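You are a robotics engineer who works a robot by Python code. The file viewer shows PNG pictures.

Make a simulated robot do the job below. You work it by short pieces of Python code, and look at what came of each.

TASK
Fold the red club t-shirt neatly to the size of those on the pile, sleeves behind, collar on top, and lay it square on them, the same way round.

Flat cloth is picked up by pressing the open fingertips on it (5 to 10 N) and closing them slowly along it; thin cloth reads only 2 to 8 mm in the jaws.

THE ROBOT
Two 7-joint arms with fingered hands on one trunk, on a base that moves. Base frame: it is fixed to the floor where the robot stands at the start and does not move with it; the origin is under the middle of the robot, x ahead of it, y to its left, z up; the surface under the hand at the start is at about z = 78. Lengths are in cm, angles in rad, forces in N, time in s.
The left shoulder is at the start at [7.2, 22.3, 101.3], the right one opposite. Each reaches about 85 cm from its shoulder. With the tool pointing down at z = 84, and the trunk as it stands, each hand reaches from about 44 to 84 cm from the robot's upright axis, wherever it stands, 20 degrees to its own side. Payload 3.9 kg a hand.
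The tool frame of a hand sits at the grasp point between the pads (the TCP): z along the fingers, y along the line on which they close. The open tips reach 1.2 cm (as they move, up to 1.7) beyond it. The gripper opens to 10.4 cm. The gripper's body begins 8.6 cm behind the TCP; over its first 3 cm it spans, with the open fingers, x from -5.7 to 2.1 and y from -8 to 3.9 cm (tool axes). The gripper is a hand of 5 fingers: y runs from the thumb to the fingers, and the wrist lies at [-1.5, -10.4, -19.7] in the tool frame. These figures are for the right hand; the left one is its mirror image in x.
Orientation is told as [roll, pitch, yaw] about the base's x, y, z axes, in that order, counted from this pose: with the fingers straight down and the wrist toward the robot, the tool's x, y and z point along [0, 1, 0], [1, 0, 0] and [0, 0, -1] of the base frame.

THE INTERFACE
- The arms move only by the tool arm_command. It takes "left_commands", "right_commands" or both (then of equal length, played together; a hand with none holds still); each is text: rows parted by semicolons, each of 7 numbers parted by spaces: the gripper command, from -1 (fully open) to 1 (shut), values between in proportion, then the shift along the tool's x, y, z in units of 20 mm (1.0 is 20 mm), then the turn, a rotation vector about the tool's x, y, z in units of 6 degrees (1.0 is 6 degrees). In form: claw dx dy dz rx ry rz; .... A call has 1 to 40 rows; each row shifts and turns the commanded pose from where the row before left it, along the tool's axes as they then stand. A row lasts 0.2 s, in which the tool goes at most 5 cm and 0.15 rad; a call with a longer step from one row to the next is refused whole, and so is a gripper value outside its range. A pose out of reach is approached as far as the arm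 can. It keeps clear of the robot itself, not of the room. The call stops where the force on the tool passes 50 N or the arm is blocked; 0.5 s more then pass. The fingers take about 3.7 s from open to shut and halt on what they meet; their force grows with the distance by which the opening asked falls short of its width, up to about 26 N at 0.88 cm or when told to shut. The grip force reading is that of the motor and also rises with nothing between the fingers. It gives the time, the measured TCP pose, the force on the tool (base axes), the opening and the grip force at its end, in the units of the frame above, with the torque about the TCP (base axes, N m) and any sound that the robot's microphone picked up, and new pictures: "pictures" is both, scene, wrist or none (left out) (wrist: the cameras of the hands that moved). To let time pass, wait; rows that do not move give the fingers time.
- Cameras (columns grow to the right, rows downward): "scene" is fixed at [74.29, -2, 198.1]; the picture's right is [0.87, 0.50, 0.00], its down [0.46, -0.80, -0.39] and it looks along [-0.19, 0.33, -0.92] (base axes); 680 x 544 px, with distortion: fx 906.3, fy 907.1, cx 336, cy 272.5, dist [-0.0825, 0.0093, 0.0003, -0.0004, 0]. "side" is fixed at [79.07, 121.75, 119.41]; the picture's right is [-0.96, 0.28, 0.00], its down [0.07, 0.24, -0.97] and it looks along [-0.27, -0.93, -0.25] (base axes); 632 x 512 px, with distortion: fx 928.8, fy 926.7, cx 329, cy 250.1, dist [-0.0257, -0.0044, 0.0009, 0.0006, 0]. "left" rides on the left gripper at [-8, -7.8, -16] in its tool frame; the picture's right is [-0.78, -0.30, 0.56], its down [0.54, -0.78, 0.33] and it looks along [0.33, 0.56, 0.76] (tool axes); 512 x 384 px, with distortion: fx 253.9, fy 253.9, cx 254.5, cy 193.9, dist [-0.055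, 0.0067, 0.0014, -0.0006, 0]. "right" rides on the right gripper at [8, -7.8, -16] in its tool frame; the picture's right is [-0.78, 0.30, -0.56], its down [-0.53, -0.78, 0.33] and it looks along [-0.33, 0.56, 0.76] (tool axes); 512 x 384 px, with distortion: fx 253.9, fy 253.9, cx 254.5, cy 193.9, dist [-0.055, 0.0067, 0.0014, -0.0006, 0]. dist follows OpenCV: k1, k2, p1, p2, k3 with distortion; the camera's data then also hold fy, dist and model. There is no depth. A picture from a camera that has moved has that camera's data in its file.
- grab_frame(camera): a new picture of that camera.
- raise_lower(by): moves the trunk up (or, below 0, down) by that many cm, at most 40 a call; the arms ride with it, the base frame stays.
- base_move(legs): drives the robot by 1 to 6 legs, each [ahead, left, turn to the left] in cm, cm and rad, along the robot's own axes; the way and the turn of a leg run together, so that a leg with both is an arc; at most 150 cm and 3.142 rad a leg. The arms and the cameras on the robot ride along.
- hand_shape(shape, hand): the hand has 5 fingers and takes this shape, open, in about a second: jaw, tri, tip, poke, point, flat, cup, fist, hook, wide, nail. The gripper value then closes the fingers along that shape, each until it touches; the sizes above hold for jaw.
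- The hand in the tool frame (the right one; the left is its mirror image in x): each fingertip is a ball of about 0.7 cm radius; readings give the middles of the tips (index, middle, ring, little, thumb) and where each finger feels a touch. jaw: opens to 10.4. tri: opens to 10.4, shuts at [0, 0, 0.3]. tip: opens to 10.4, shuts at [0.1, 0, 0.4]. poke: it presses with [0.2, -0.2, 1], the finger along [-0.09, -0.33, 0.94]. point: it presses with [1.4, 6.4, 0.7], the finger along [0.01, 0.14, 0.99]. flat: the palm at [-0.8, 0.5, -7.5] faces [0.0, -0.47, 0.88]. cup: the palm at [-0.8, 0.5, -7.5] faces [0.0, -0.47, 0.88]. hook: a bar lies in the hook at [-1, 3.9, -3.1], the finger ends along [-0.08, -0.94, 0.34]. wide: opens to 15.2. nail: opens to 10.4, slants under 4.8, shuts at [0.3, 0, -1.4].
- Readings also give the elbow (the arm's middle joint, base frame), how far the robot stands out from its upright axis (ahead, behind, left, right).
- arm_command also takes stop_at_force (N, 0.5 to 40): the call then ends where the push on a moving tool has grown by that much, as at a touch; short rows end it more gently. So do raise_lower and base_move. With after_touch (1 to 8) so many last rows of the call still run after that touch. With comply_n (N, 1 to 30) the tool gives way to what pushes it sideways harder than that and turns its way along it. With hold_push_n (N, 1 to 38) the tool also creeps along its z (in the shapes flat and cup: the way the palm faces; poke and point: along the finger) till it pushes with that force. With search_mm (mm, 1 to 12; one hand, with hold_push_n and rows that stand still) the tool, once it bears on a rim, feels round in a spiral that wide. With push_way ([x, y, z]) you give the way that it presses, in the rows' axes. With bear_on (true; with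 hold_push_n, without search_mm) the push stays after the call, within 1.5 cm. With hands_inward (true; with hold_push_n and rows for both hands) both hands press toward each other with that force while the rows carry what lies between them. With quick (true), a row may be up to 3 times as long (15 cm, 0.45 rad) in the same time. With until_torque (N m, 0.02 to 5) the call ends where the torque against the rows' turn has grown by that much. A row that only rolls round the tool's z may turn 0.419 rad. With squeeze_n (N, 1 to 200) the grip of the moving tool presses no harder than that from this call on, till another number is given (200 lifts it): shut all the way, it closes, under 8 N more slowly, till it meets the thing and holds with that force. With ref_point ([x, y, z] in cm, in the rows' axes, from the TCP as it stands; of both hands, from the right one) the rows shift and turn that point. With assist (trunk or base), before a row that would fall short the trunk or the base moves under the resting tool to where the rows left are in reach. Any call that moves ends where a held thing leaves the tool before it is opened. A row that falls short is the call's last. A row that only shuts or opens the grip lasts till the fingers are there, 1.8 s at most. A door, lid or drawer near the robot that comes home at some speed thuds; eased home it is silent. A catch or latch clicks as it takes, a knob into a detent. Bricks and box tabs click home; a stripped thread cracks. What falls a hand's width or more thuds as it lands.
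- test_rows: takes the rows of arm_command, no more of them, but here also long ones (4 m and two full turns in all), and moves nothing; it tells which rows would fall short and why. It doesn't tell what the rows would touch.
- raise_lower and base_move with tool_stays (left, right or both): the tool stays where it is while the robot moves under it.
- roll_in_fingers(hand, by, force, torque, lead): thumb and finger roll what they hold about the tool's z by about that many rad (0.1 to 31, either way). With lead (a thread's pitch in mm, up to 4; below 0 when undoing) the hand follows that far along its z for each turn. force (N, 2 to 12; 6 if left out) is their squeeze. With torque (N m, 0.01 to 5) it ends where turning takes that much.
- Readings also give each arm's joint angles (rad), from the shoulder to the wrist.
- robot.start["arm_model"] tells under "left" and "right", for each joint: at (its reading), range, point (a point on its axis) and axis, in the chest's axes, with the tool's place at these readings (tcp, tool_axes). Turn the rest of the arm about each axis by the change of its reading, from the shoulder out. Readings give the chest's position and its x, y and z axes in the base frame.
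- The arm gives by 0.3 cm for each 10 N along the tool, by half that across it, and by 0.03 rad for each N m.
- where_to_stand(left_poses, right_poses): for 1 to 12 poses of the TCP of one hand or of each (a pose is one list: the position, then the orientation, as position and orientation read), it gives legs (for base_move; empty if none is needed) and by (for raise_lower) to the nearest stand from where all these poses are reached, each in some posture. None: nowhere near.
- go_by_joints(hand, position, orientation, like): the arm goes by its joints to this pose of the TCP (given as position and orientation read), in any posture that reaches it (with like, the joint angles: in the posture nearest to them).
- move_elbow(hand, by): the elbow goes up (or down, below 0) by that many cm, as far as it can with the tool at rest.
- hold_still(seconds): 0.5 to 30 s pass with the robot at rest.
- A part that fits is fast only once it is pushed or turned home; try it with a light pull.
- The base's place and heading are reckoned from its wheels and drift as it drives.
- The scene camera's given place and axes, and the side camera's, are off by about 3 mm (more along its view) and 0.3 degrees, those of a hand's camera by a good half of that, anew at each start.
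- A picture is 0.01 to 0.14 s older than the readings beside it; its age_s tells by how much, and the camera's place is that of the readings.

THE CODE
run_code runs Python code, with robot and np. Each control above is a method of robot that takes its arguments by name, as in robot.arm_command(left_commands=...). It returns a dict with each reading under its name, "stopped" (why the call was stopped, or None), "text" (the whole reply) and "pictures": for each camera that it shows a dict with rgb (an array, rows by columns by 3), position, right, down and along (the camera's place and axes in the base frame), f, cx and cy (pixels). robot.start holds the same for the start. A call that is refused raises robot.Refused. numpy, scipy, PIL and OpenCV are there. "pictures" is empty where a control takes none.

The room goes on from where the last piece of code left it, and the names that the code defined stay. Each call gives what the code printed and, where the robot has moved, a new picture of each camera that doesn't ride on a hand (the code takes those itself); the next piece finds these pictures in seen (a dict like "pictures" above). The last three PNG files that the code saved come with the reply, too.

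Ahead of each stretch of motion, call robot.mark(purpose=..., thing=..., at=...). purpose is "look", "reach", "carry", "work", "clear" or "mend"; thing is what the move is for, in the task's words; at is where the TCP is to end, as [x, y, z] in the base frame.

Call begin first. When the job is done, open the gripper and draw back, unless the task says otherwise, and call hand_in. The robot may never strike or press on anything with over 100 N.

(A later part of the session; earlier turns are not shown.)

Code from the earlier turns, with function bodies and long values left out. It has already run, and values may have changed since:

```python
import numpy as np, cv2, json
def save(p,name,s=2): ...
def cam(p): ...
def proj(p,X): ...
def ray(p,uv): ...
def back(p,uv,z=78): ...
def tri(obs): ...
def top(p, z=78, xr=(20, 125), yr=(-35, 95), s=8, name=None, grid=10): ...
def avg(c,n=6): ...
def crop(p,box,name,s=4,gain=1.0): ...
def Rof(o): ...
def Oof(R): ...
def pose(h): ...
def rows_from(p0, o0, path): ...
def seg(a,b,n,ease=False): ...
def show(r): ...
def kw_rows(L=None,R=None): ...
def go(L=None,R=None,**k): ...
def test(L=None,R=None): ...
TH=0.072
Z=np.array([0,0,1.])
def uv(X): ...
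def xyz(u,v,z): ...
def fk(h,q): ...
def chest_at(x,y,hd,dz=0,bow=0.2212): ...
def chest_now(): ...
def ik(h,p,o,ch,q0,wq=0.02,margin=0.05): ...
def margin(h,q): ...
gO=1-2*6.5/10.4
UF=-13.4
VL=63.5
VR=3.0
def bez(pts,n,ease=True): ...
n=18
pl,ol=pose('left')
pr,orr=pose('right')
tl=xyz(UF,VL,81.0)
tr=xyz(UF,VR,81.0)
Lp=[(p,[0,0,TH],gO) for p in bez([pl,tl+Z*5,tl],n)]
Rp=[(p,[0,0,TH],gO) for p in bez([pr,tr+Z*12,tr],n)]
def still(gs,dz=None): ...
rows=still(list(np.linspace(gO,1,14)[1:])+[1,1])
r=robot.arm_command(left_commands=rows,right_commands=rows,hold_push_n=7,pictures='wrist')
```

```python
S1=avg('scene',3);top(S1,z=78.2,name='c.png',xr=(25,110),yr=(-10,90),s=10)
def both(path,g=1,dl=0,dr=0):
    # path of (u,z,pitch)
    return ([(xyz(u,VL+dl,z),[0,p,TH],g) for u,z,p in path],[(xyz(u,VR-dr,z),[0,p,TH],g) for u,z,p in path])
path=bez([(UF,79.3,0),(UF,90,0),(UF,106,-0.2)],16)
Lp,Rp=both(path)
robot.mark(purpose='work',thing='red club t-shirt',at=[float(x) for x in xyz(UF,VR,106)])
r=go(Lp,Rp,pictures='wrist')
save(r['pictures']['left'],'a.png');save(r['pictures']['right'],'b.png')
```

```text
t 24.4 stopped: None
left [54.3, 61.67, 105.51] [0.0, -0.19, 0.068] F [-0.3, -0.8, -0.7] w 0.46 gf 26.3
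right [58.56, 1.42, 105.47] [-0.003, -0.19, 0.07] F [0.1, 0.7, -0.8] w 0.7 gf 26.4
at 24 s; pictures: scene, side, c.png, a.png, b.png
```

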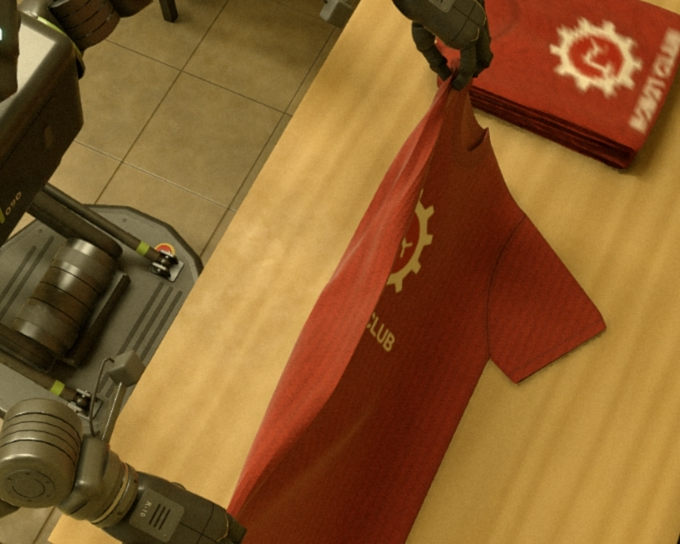

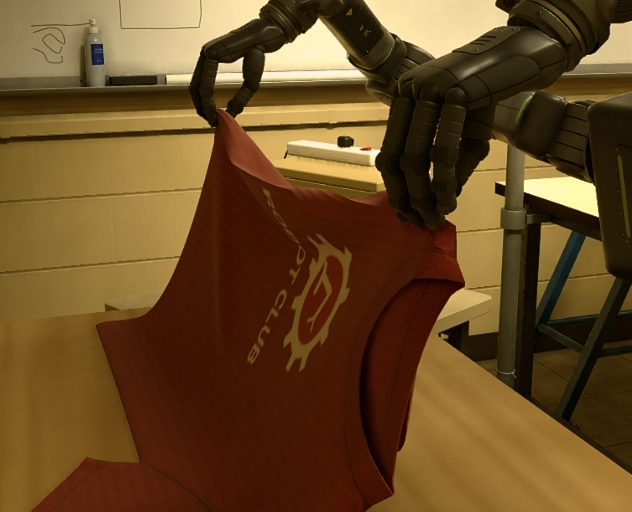

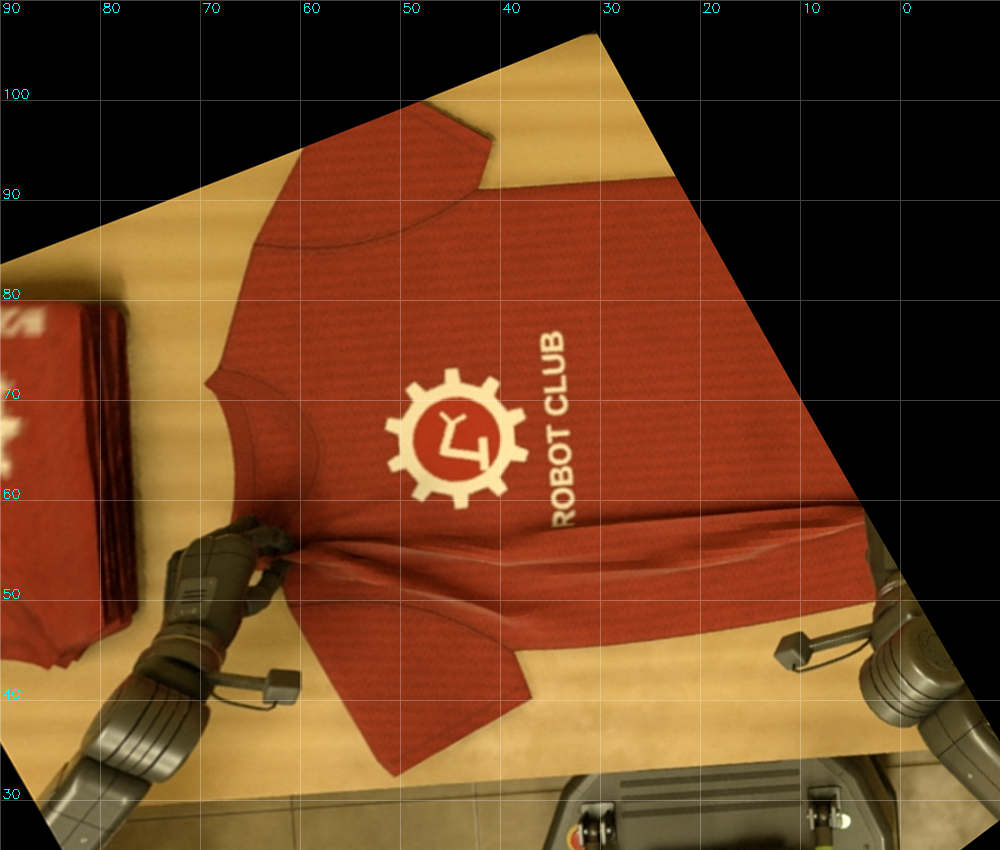

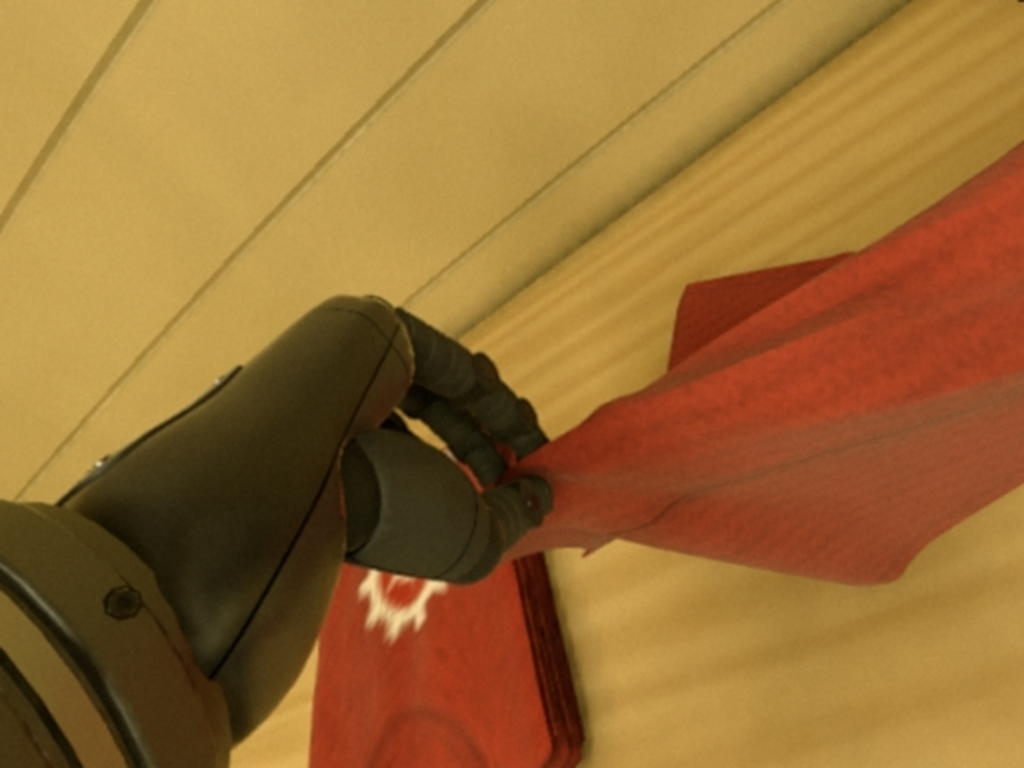

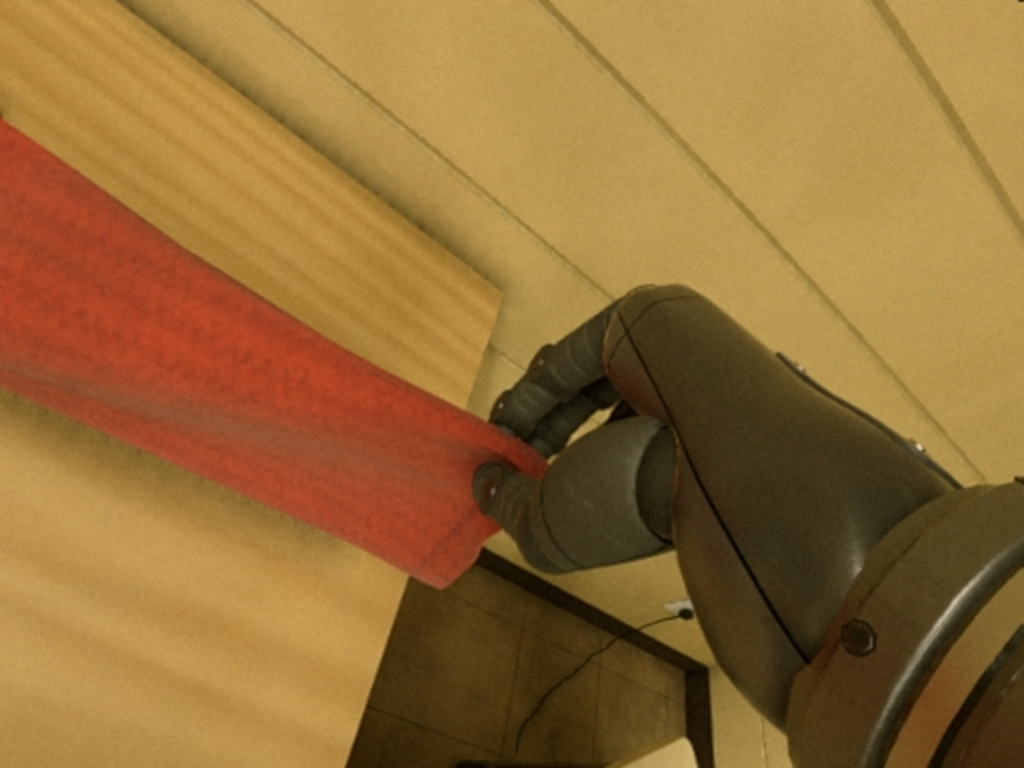

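```python
Sd=avg('side',5);crop(Sd,(60,80,490,512),'a.png',3,1.9)
Rr=avg('right',5);crop(Rr,(120,140,340,330),'b.png',5,1.3)
Ll=avg('left',5);crop(Ll,(140,140,512,384),'c.png',3,1.3)
```

```text
at 25 s; pictures: a.png, b.png, c.png
```

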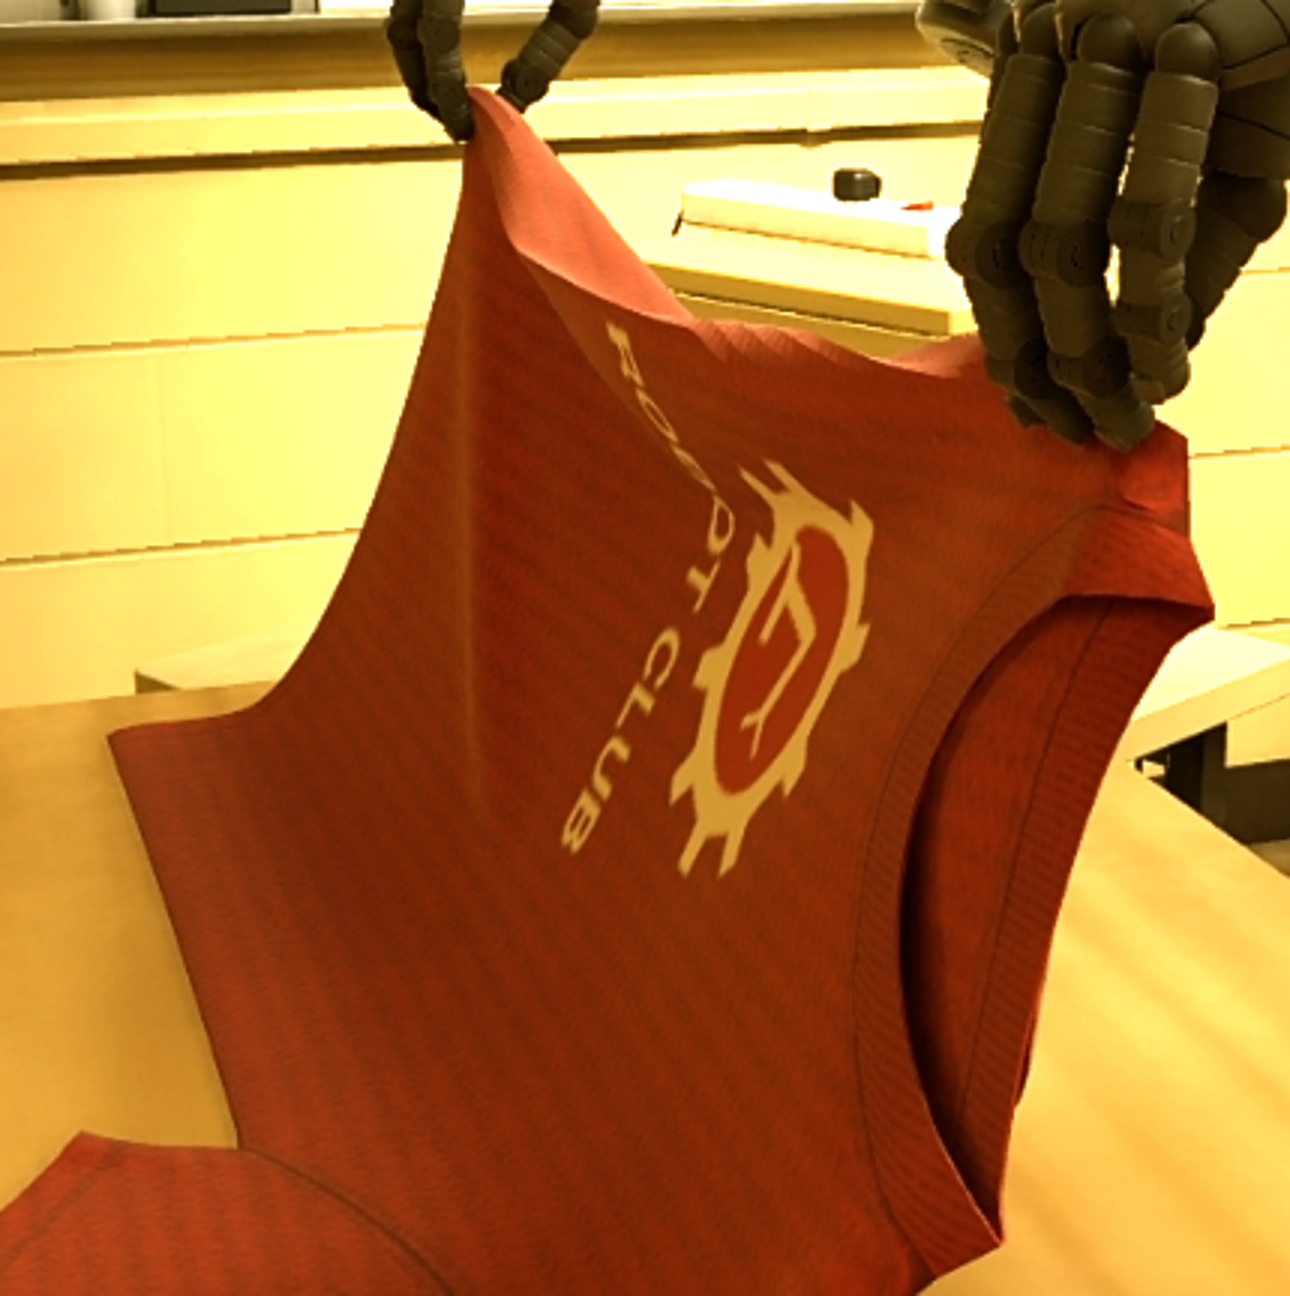

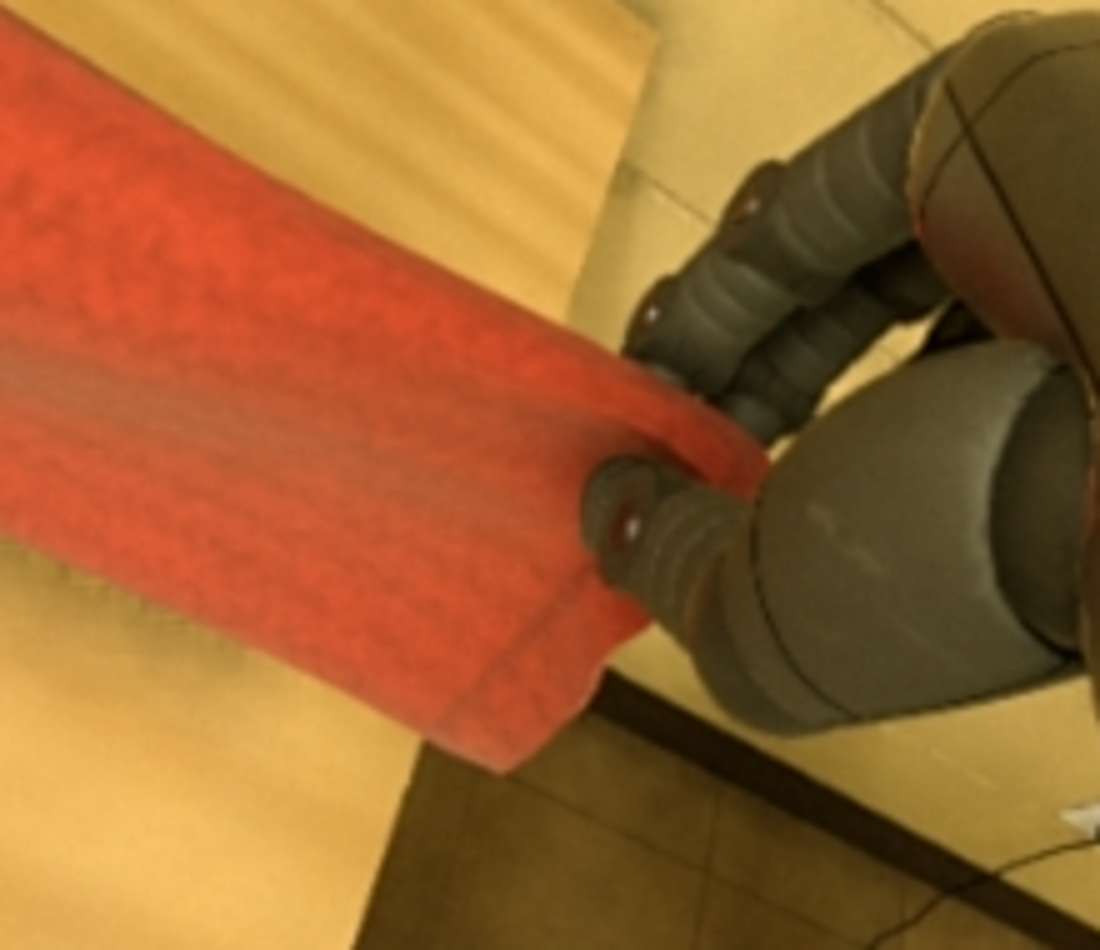

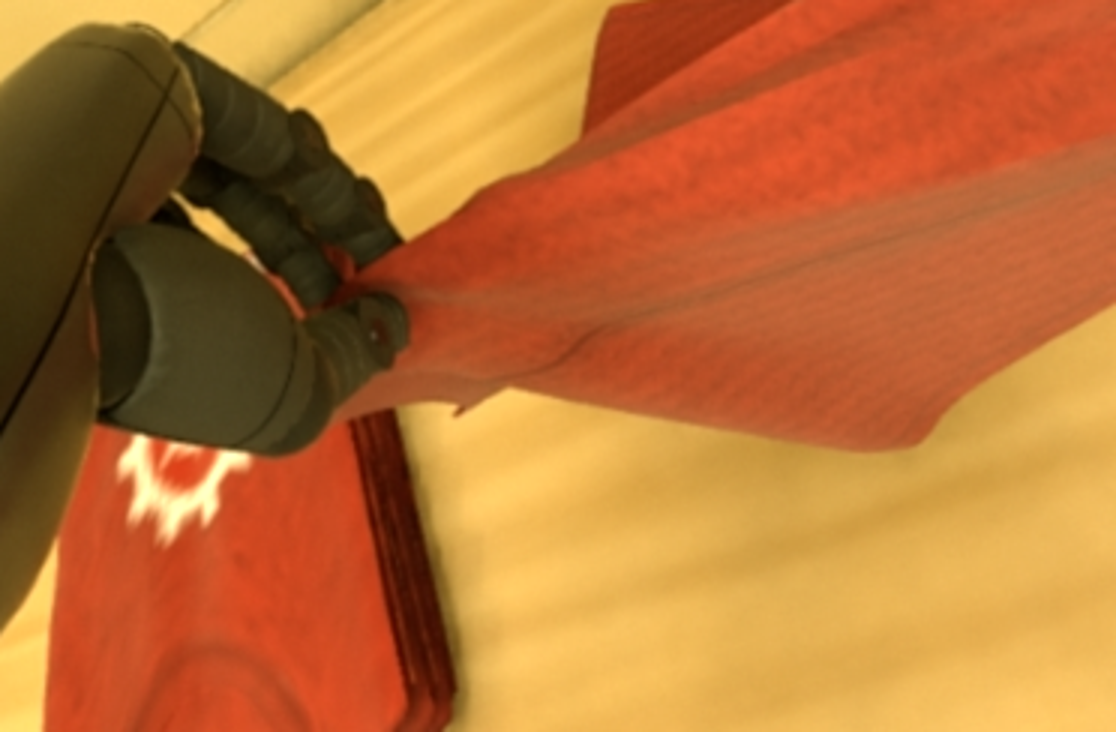

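```python
def both2(path,g=1):
    # (u,z,pitch,spread)
    return ([(xyz(u,VL+s,z),[0,p,TH],g) for u,z,p,s in path],[(xyz(u,VR-s,z),[0,p,TH],g) for u,z,p,s in path])
up=bez([(UF,105.5,-0.19,0),(UF-3,120,-0.35,0.4),(-27,131,-0.5,0.4)],18)
Lp,Rp=both2(up[2::3]+[(-12,116,-0.4,0.4),(0,103,-0.35,0.4),(-14,91,-0.35,0.4),(-27,80,-0.35,0.4)])
t=test(Lp,Rp)
if 'every row' in t['text']:
    Lp,Rp=both2(up)
    robot.mark(purpose='work',thing='red club t-shirt',at=[float(x) for x in xyz(-27,VR,131)])
    r=go(Lp,Rp,pictures='wrist')
    save(r['pictures']['left'],'a.png');save(r['pictures']['right'],'b.png')
```

```text
every row is in reach
left fingertips at the last pose, as now bent (base frame): [[41.7, 60.3, 79.9], [41.5, 62.3, 80.0], [40.9, 63.9, 80.1], [40.5, 65.4, 81.3], [40.0, 60.9, 79.6]]
right fingertips at the last pose, as now bent (base frame): [[46.2, 0.5, 80.0], [46.2, -1.1, 80.0], [45.9, -2.8, 80.1], [45.6, -4.3, 81.3], [44.7, 0.0, 79.8]]
t 28.9 stopped: None
left [40.51, 60.89, 130.96] [0.009, -0.496, 0.07] F [-0.4, -0.4, -0.4] w 0.43 gf 26.0
right [44.89, -0.2, 130.95] [0.005, -0.499, 0.072] F [-0.2, 0.8, -0.7] w 0.66 gf 26.0
at 29 s; pictures: scene, side, a.png, b.png
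```

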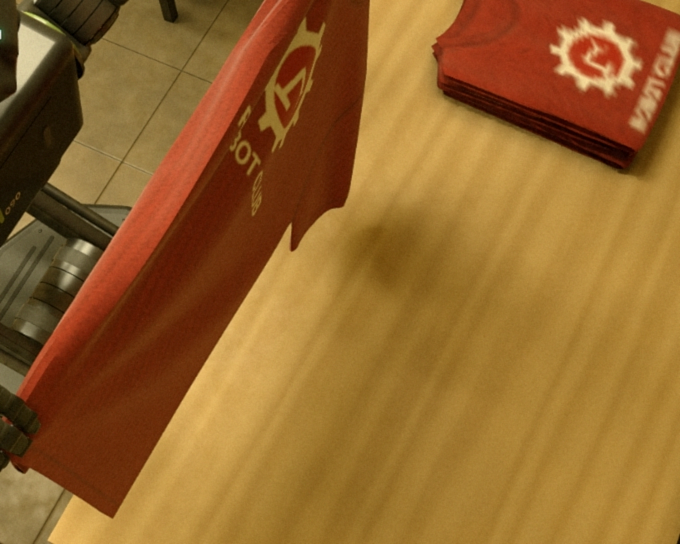

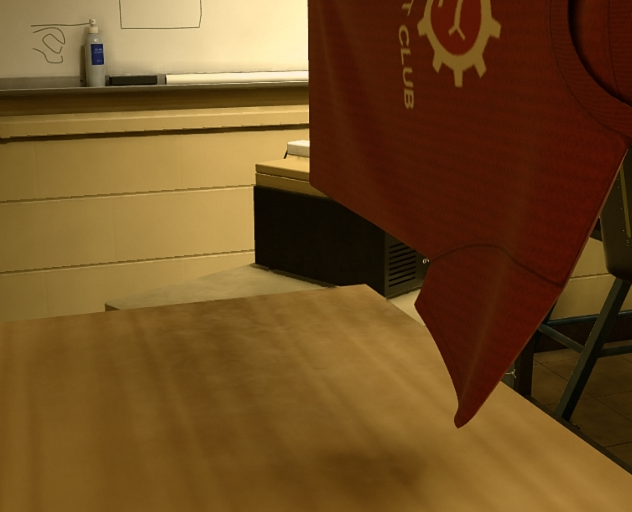

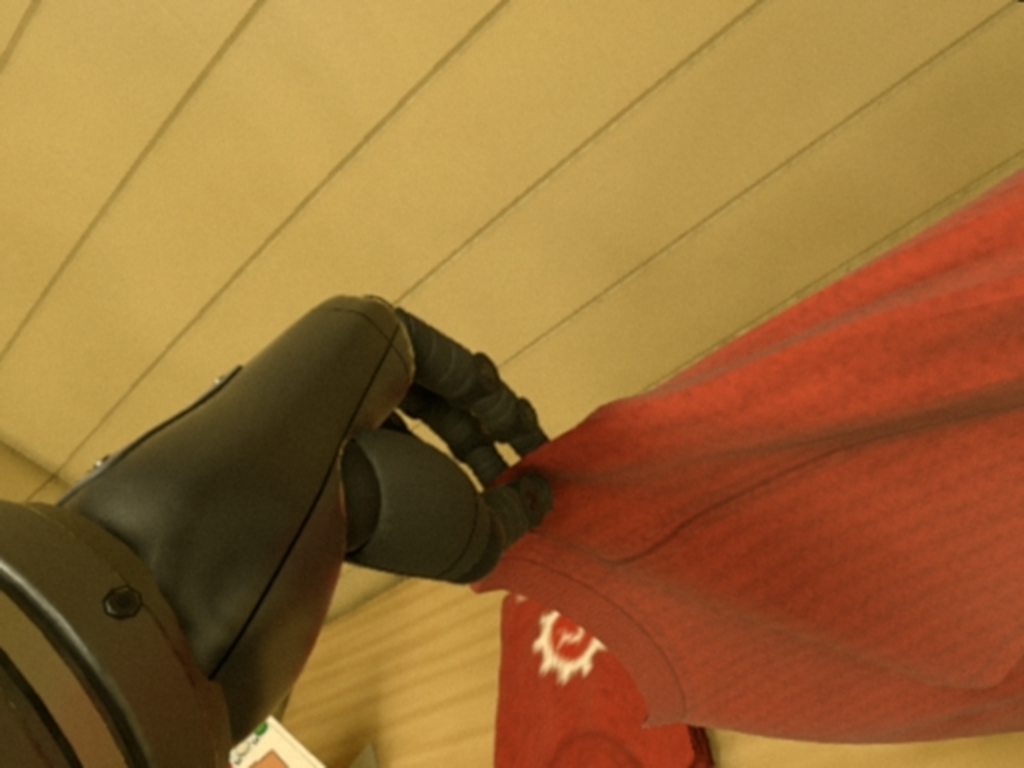

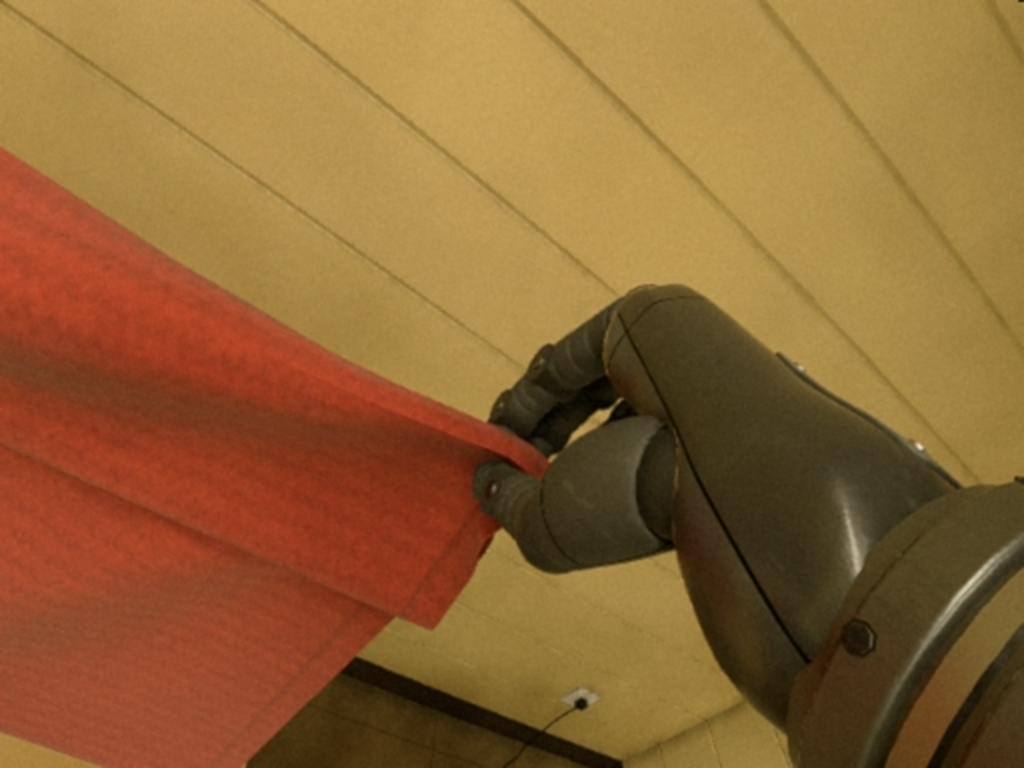

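```python
S2=avg('scene',3);Sd2=avg('side',3)
crop(S2,(0,0,400,544),'a.png',2,1.6);crop(Sd2,(280,0,632,460),'b.png',3,1.9)
for nm,a,b in [('tip',(344,206),(459,428)),('lowcorner',(292,251),(416,307)),('armpit',(291,223),(430,260)),('hem',(112,517),(310,184))]:
    X,e=tri([(S2,a),(Sd2,b)]);print(nm,uv(X),np.round(e,2))
Ll=avg('left',5);crop(Ll,(140,140,512,384),'c.png',3,1.3)
```

```text
tip [-22.41  52.24  81.88] [0.16 0.16]
lowcorner [-23.97  39.71  89.61] [0.01 0.01]
armpit [-24.62  41.14  94.9 ] [0.09 0.09]
hem [-26.25  -0.1   95.29] [0.07 0.07]
at 30 s; pictures: a.png, b.png, c.png
```

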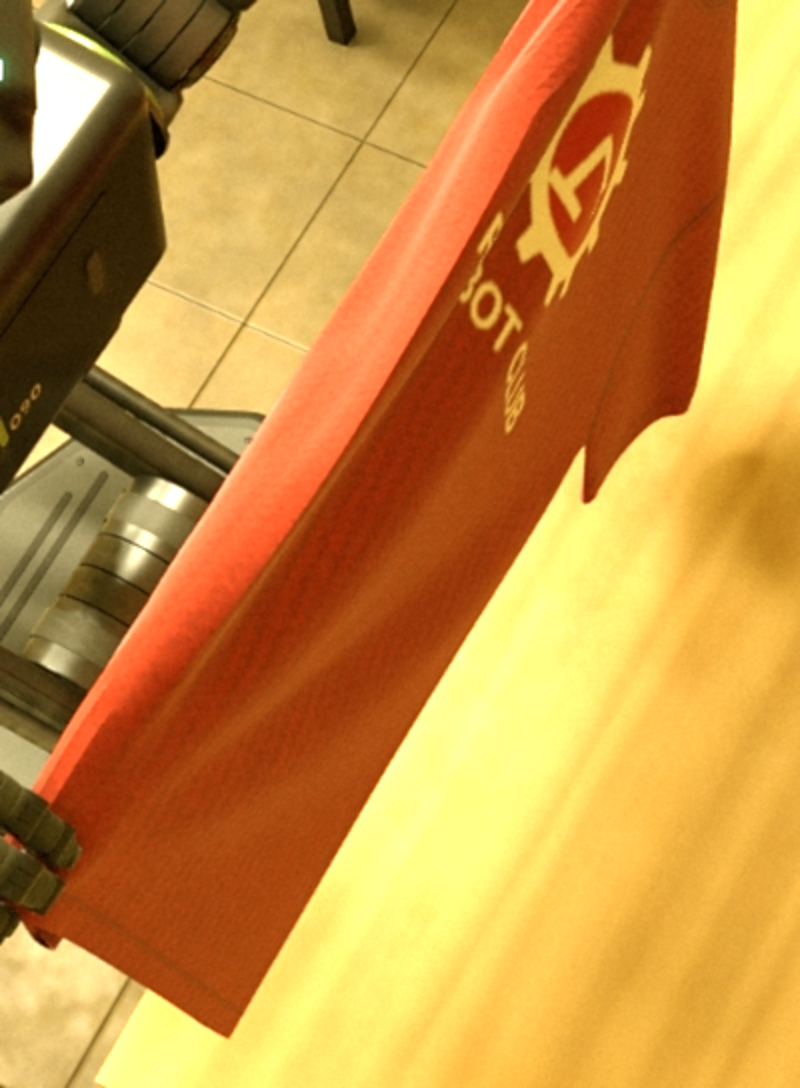

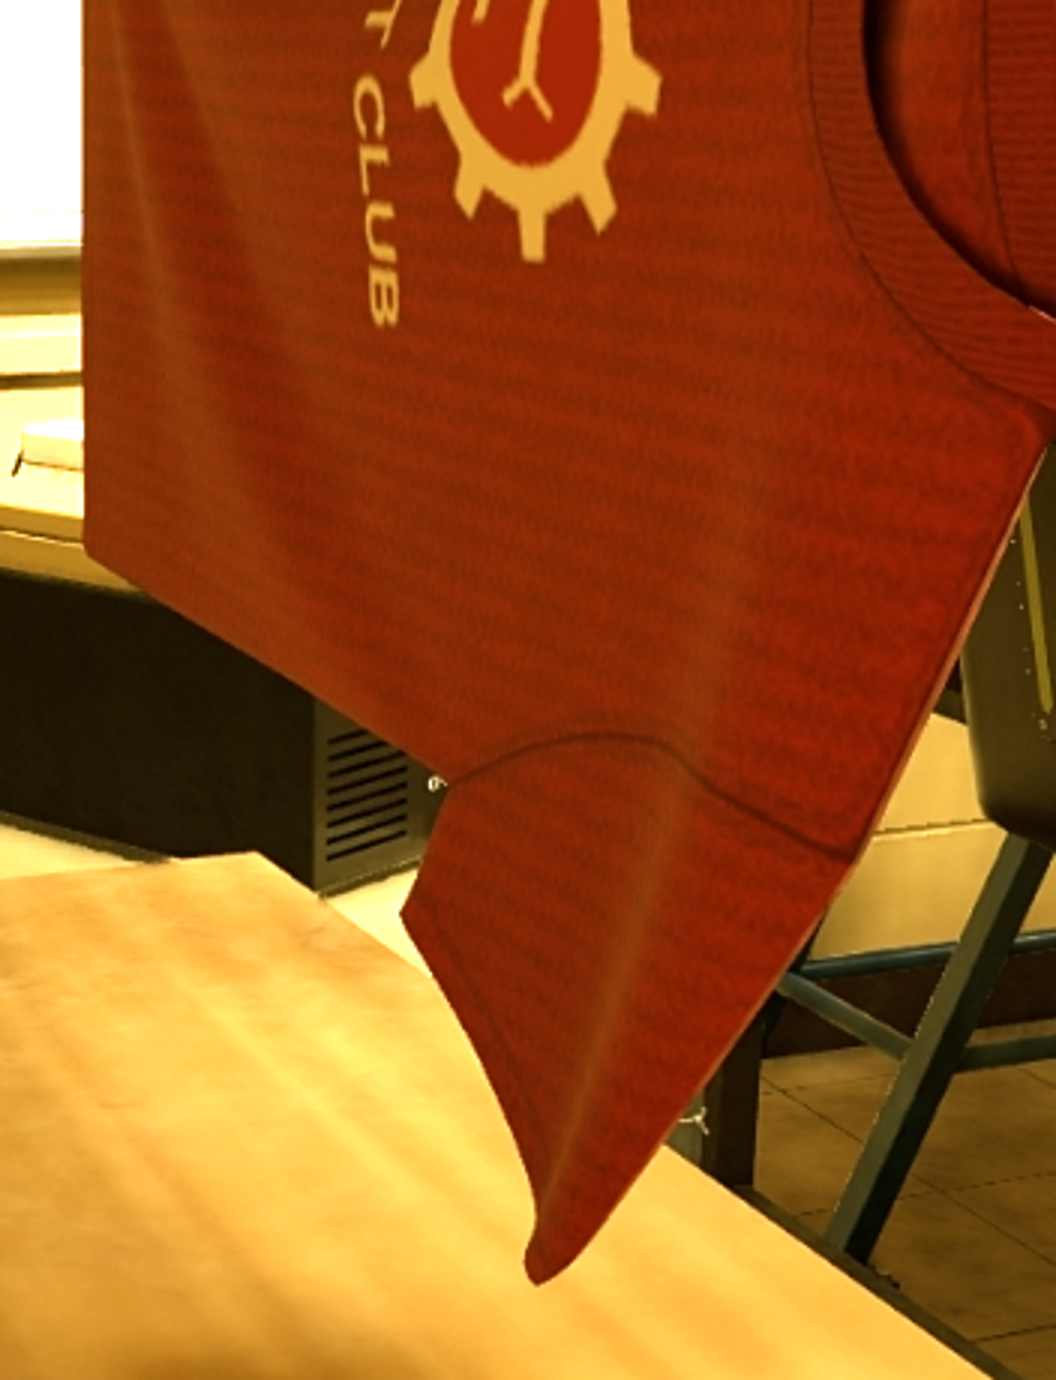

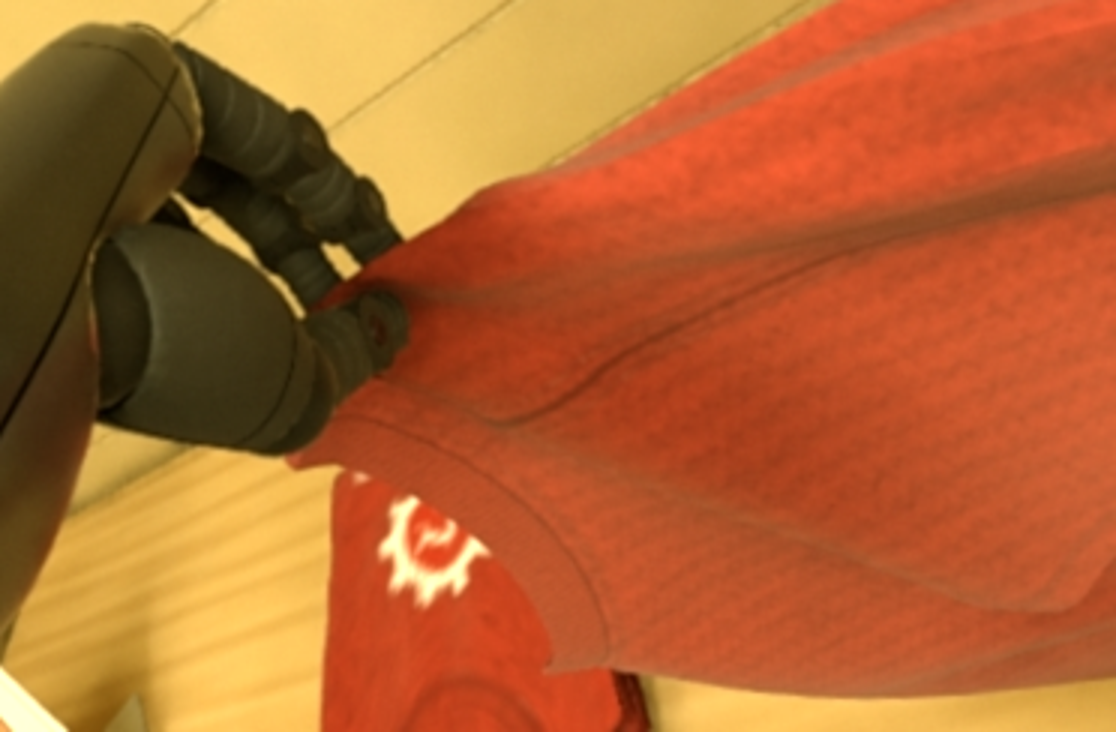

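```python
from scipy.interpolate import CubicSpline, PchipInterpolator
def spl(keys,ts):
    keys=np.array(keys,float);cs=CubicSpline(ts,keys,bc_type='clamped')
    return [cs(t) for t in np.arange(1,ts[-1]+1)]
p1=spl([(-27,131,-0.5,0.4),(-33,128.6,-0.5,0.5),(-24,123,-0.48,0.5),(-15.5,116.5,-0.45,0.5)],[0,9,18,27])
print(np.round(p1,1)[:,:2].tolist())
Lp,Rp=both2(p1)
t=test(Lp,Rp)
if 'every row' in t['text']:
    robot.mark(purpose='work',thing='red club t-shirt',at=[float(x) for x in xyz(-15.5,VR,116.5)])
    r=go(Lp,Rp,pictures='wrist')
    save(r['pictures']['left'],'a.png');save(r['pictures']['right'],'b.png')
```

```text
[[-27.2, 131.0], [-27.7, 130.8], [-28.5, 130.7], [-29.4, 130.4], [-30.3, 130.1], [-31.3, 129.8], [-32.1, 129.4], [-32.7, 129.0], [-33.0, 128.6], [-32.9, 128.1], [-32.5, 127.7], [-31.8, 127.2], [-30.9, 126.6], [-29.7, 126.0], [-28.4, 125.4], [-27.0, 124.6], [-25.5, 123.9], [-24.0, 123.0], [-22.5, 122.1], [-21.1, 121.1], [-19.8, 120.1], [-18.6, 119.2], [-17.6, 118.3], [-16.7, 117.6], [-16.1, 117.0], [-15.6, 116.6], [-15.5, 116.5]]
every row is in reach
left fingertips at the last pose, as now bent (base frame): [[53.3, 61.1, 116.7], [53.1, 63.1, 116.8], [52.4, 64.7, 116.7], [51.9, 66.2, 117.9], [51.7, 61.7, 116.2]]
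right fingertips at the last pose, as now bent (base frame): [[57.8, 1.2, 116.7], [57.7, -0.4, 116.7], [57.3, -2.1, 116.7], [56.9, -3.6, 118.0], [56.3, 0.7, 116.4]]
t 35.5 stopped: None
left [52.07, 61.91, 116.53] [-0.007, -0.459, 0.072] F [-0.3, -0.5, -0.9] w 0.43 gf 26.0
right [56.51, 0.59, 116.52] [-0.002, -0.456, 0.072] F [-0.1, 0.8, -0.8] w 0.66 gf 25.7
at 36 s; pictures: scene, side, a.png, b.png
```

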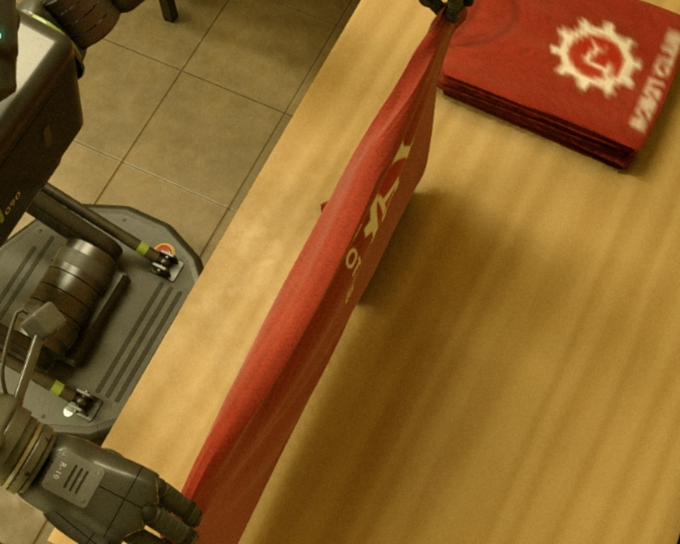

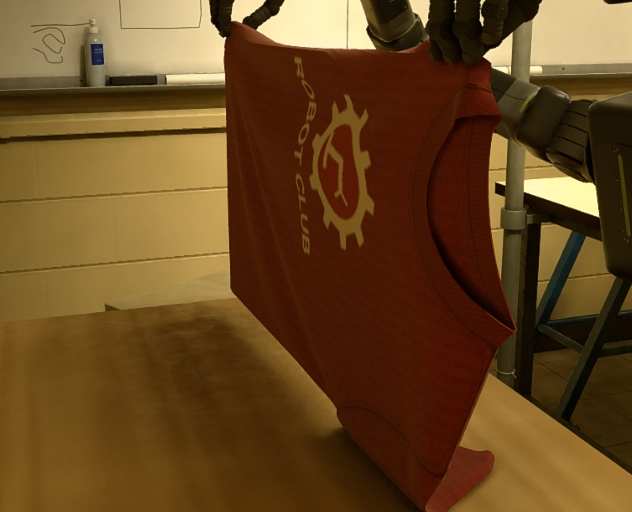

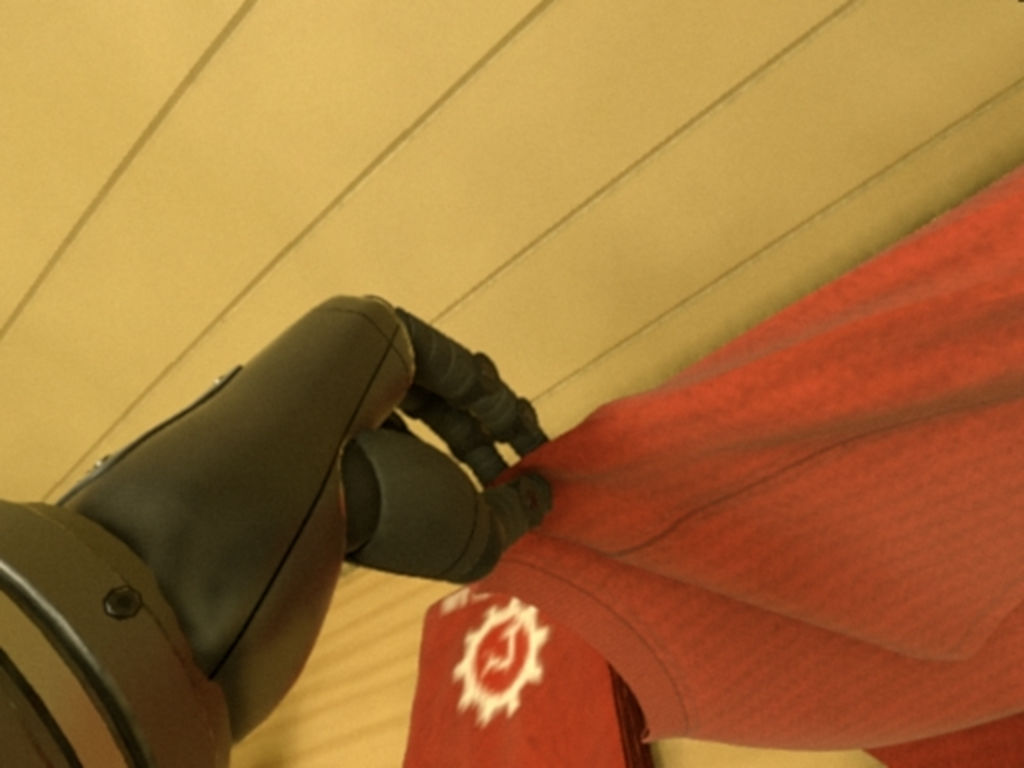

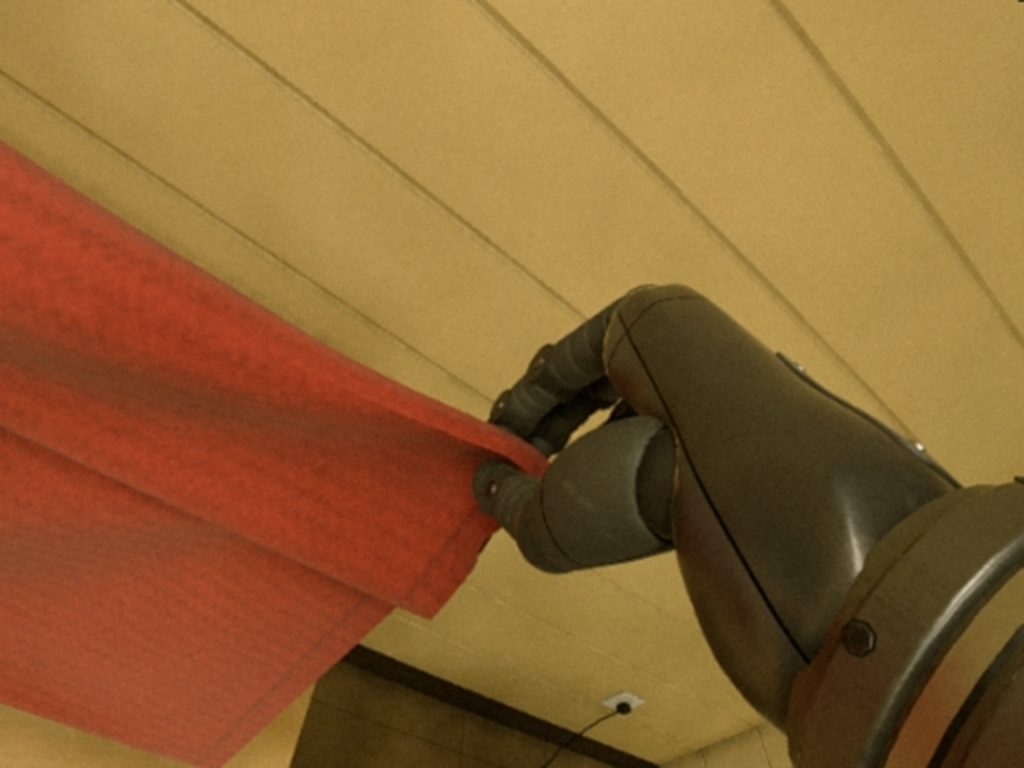

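```python
S3=avg('scene',3);Sd3=avg('side',3)
crop(Sd3,(320,380,520,512),'c.png',5,1.9)
print(uv(tri([(S3,(321,207)),(Sd3,(493,455))])[0]), uv(back(Sd3,(231,289),80.8)))
p2=spl([(-15.5,116.5,-0.45,0.5),(-7,110.8,-0.42,0.5),(1.5,104.5,-0.4,0.5)],[0,8,16])
Lp,Rp=both2(p2)
t=test(Lp,Rp)
if 'every row' in t['text']:
    robot.mark(purpose='work',thing='red club t-shirt',at=[float(x) for x in xyz(1.5,VR,104.5)])
    r=go(Lp,Rp,pictures='wrist')
    S4=avg('scene',3);top(S4,z=78.2,name='a.png',xr=(25,110),yr=(-10,90),s=10);save(r['pictures']['right'],'b.png')
```

```text
[-26.14  52.22  78.45] [[-14.72  -0.98  80.8 ]]
every row is in reach
left fingertips at the last pose, as now bent (base frame): [[70.1, 62.4, 104.5], [69.9, 64.4, 104.6], [69.3, 66.1, 104.6], [68.7, 67.5, 105.8], [68.5, 63.0, 104.2]]
right fingertips at the last pose, as now bent (base frame): [[74.6, 2.4, 104.6], [74.5, 0.8, 104.6], [74.2, -0.8, 104.6], [73.9, -2.4, 105.9], [73.1, 1.9, 104.4]]
t 39.9 stopped: None
left [68.92, 63.17, 104.42] [0.004, -0.396, 0.072] F [-0.2, -0.4, -0.6] w 0.43 gf 26.0
right [73.37, 1.84, 104.48] [0.003, -0.4, 0.068] F [-0.5, 1.2, -0.5] w 0.66 gf 26.1
at 40 s; pictures: scene, side, c.png, a.png, b.png
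```

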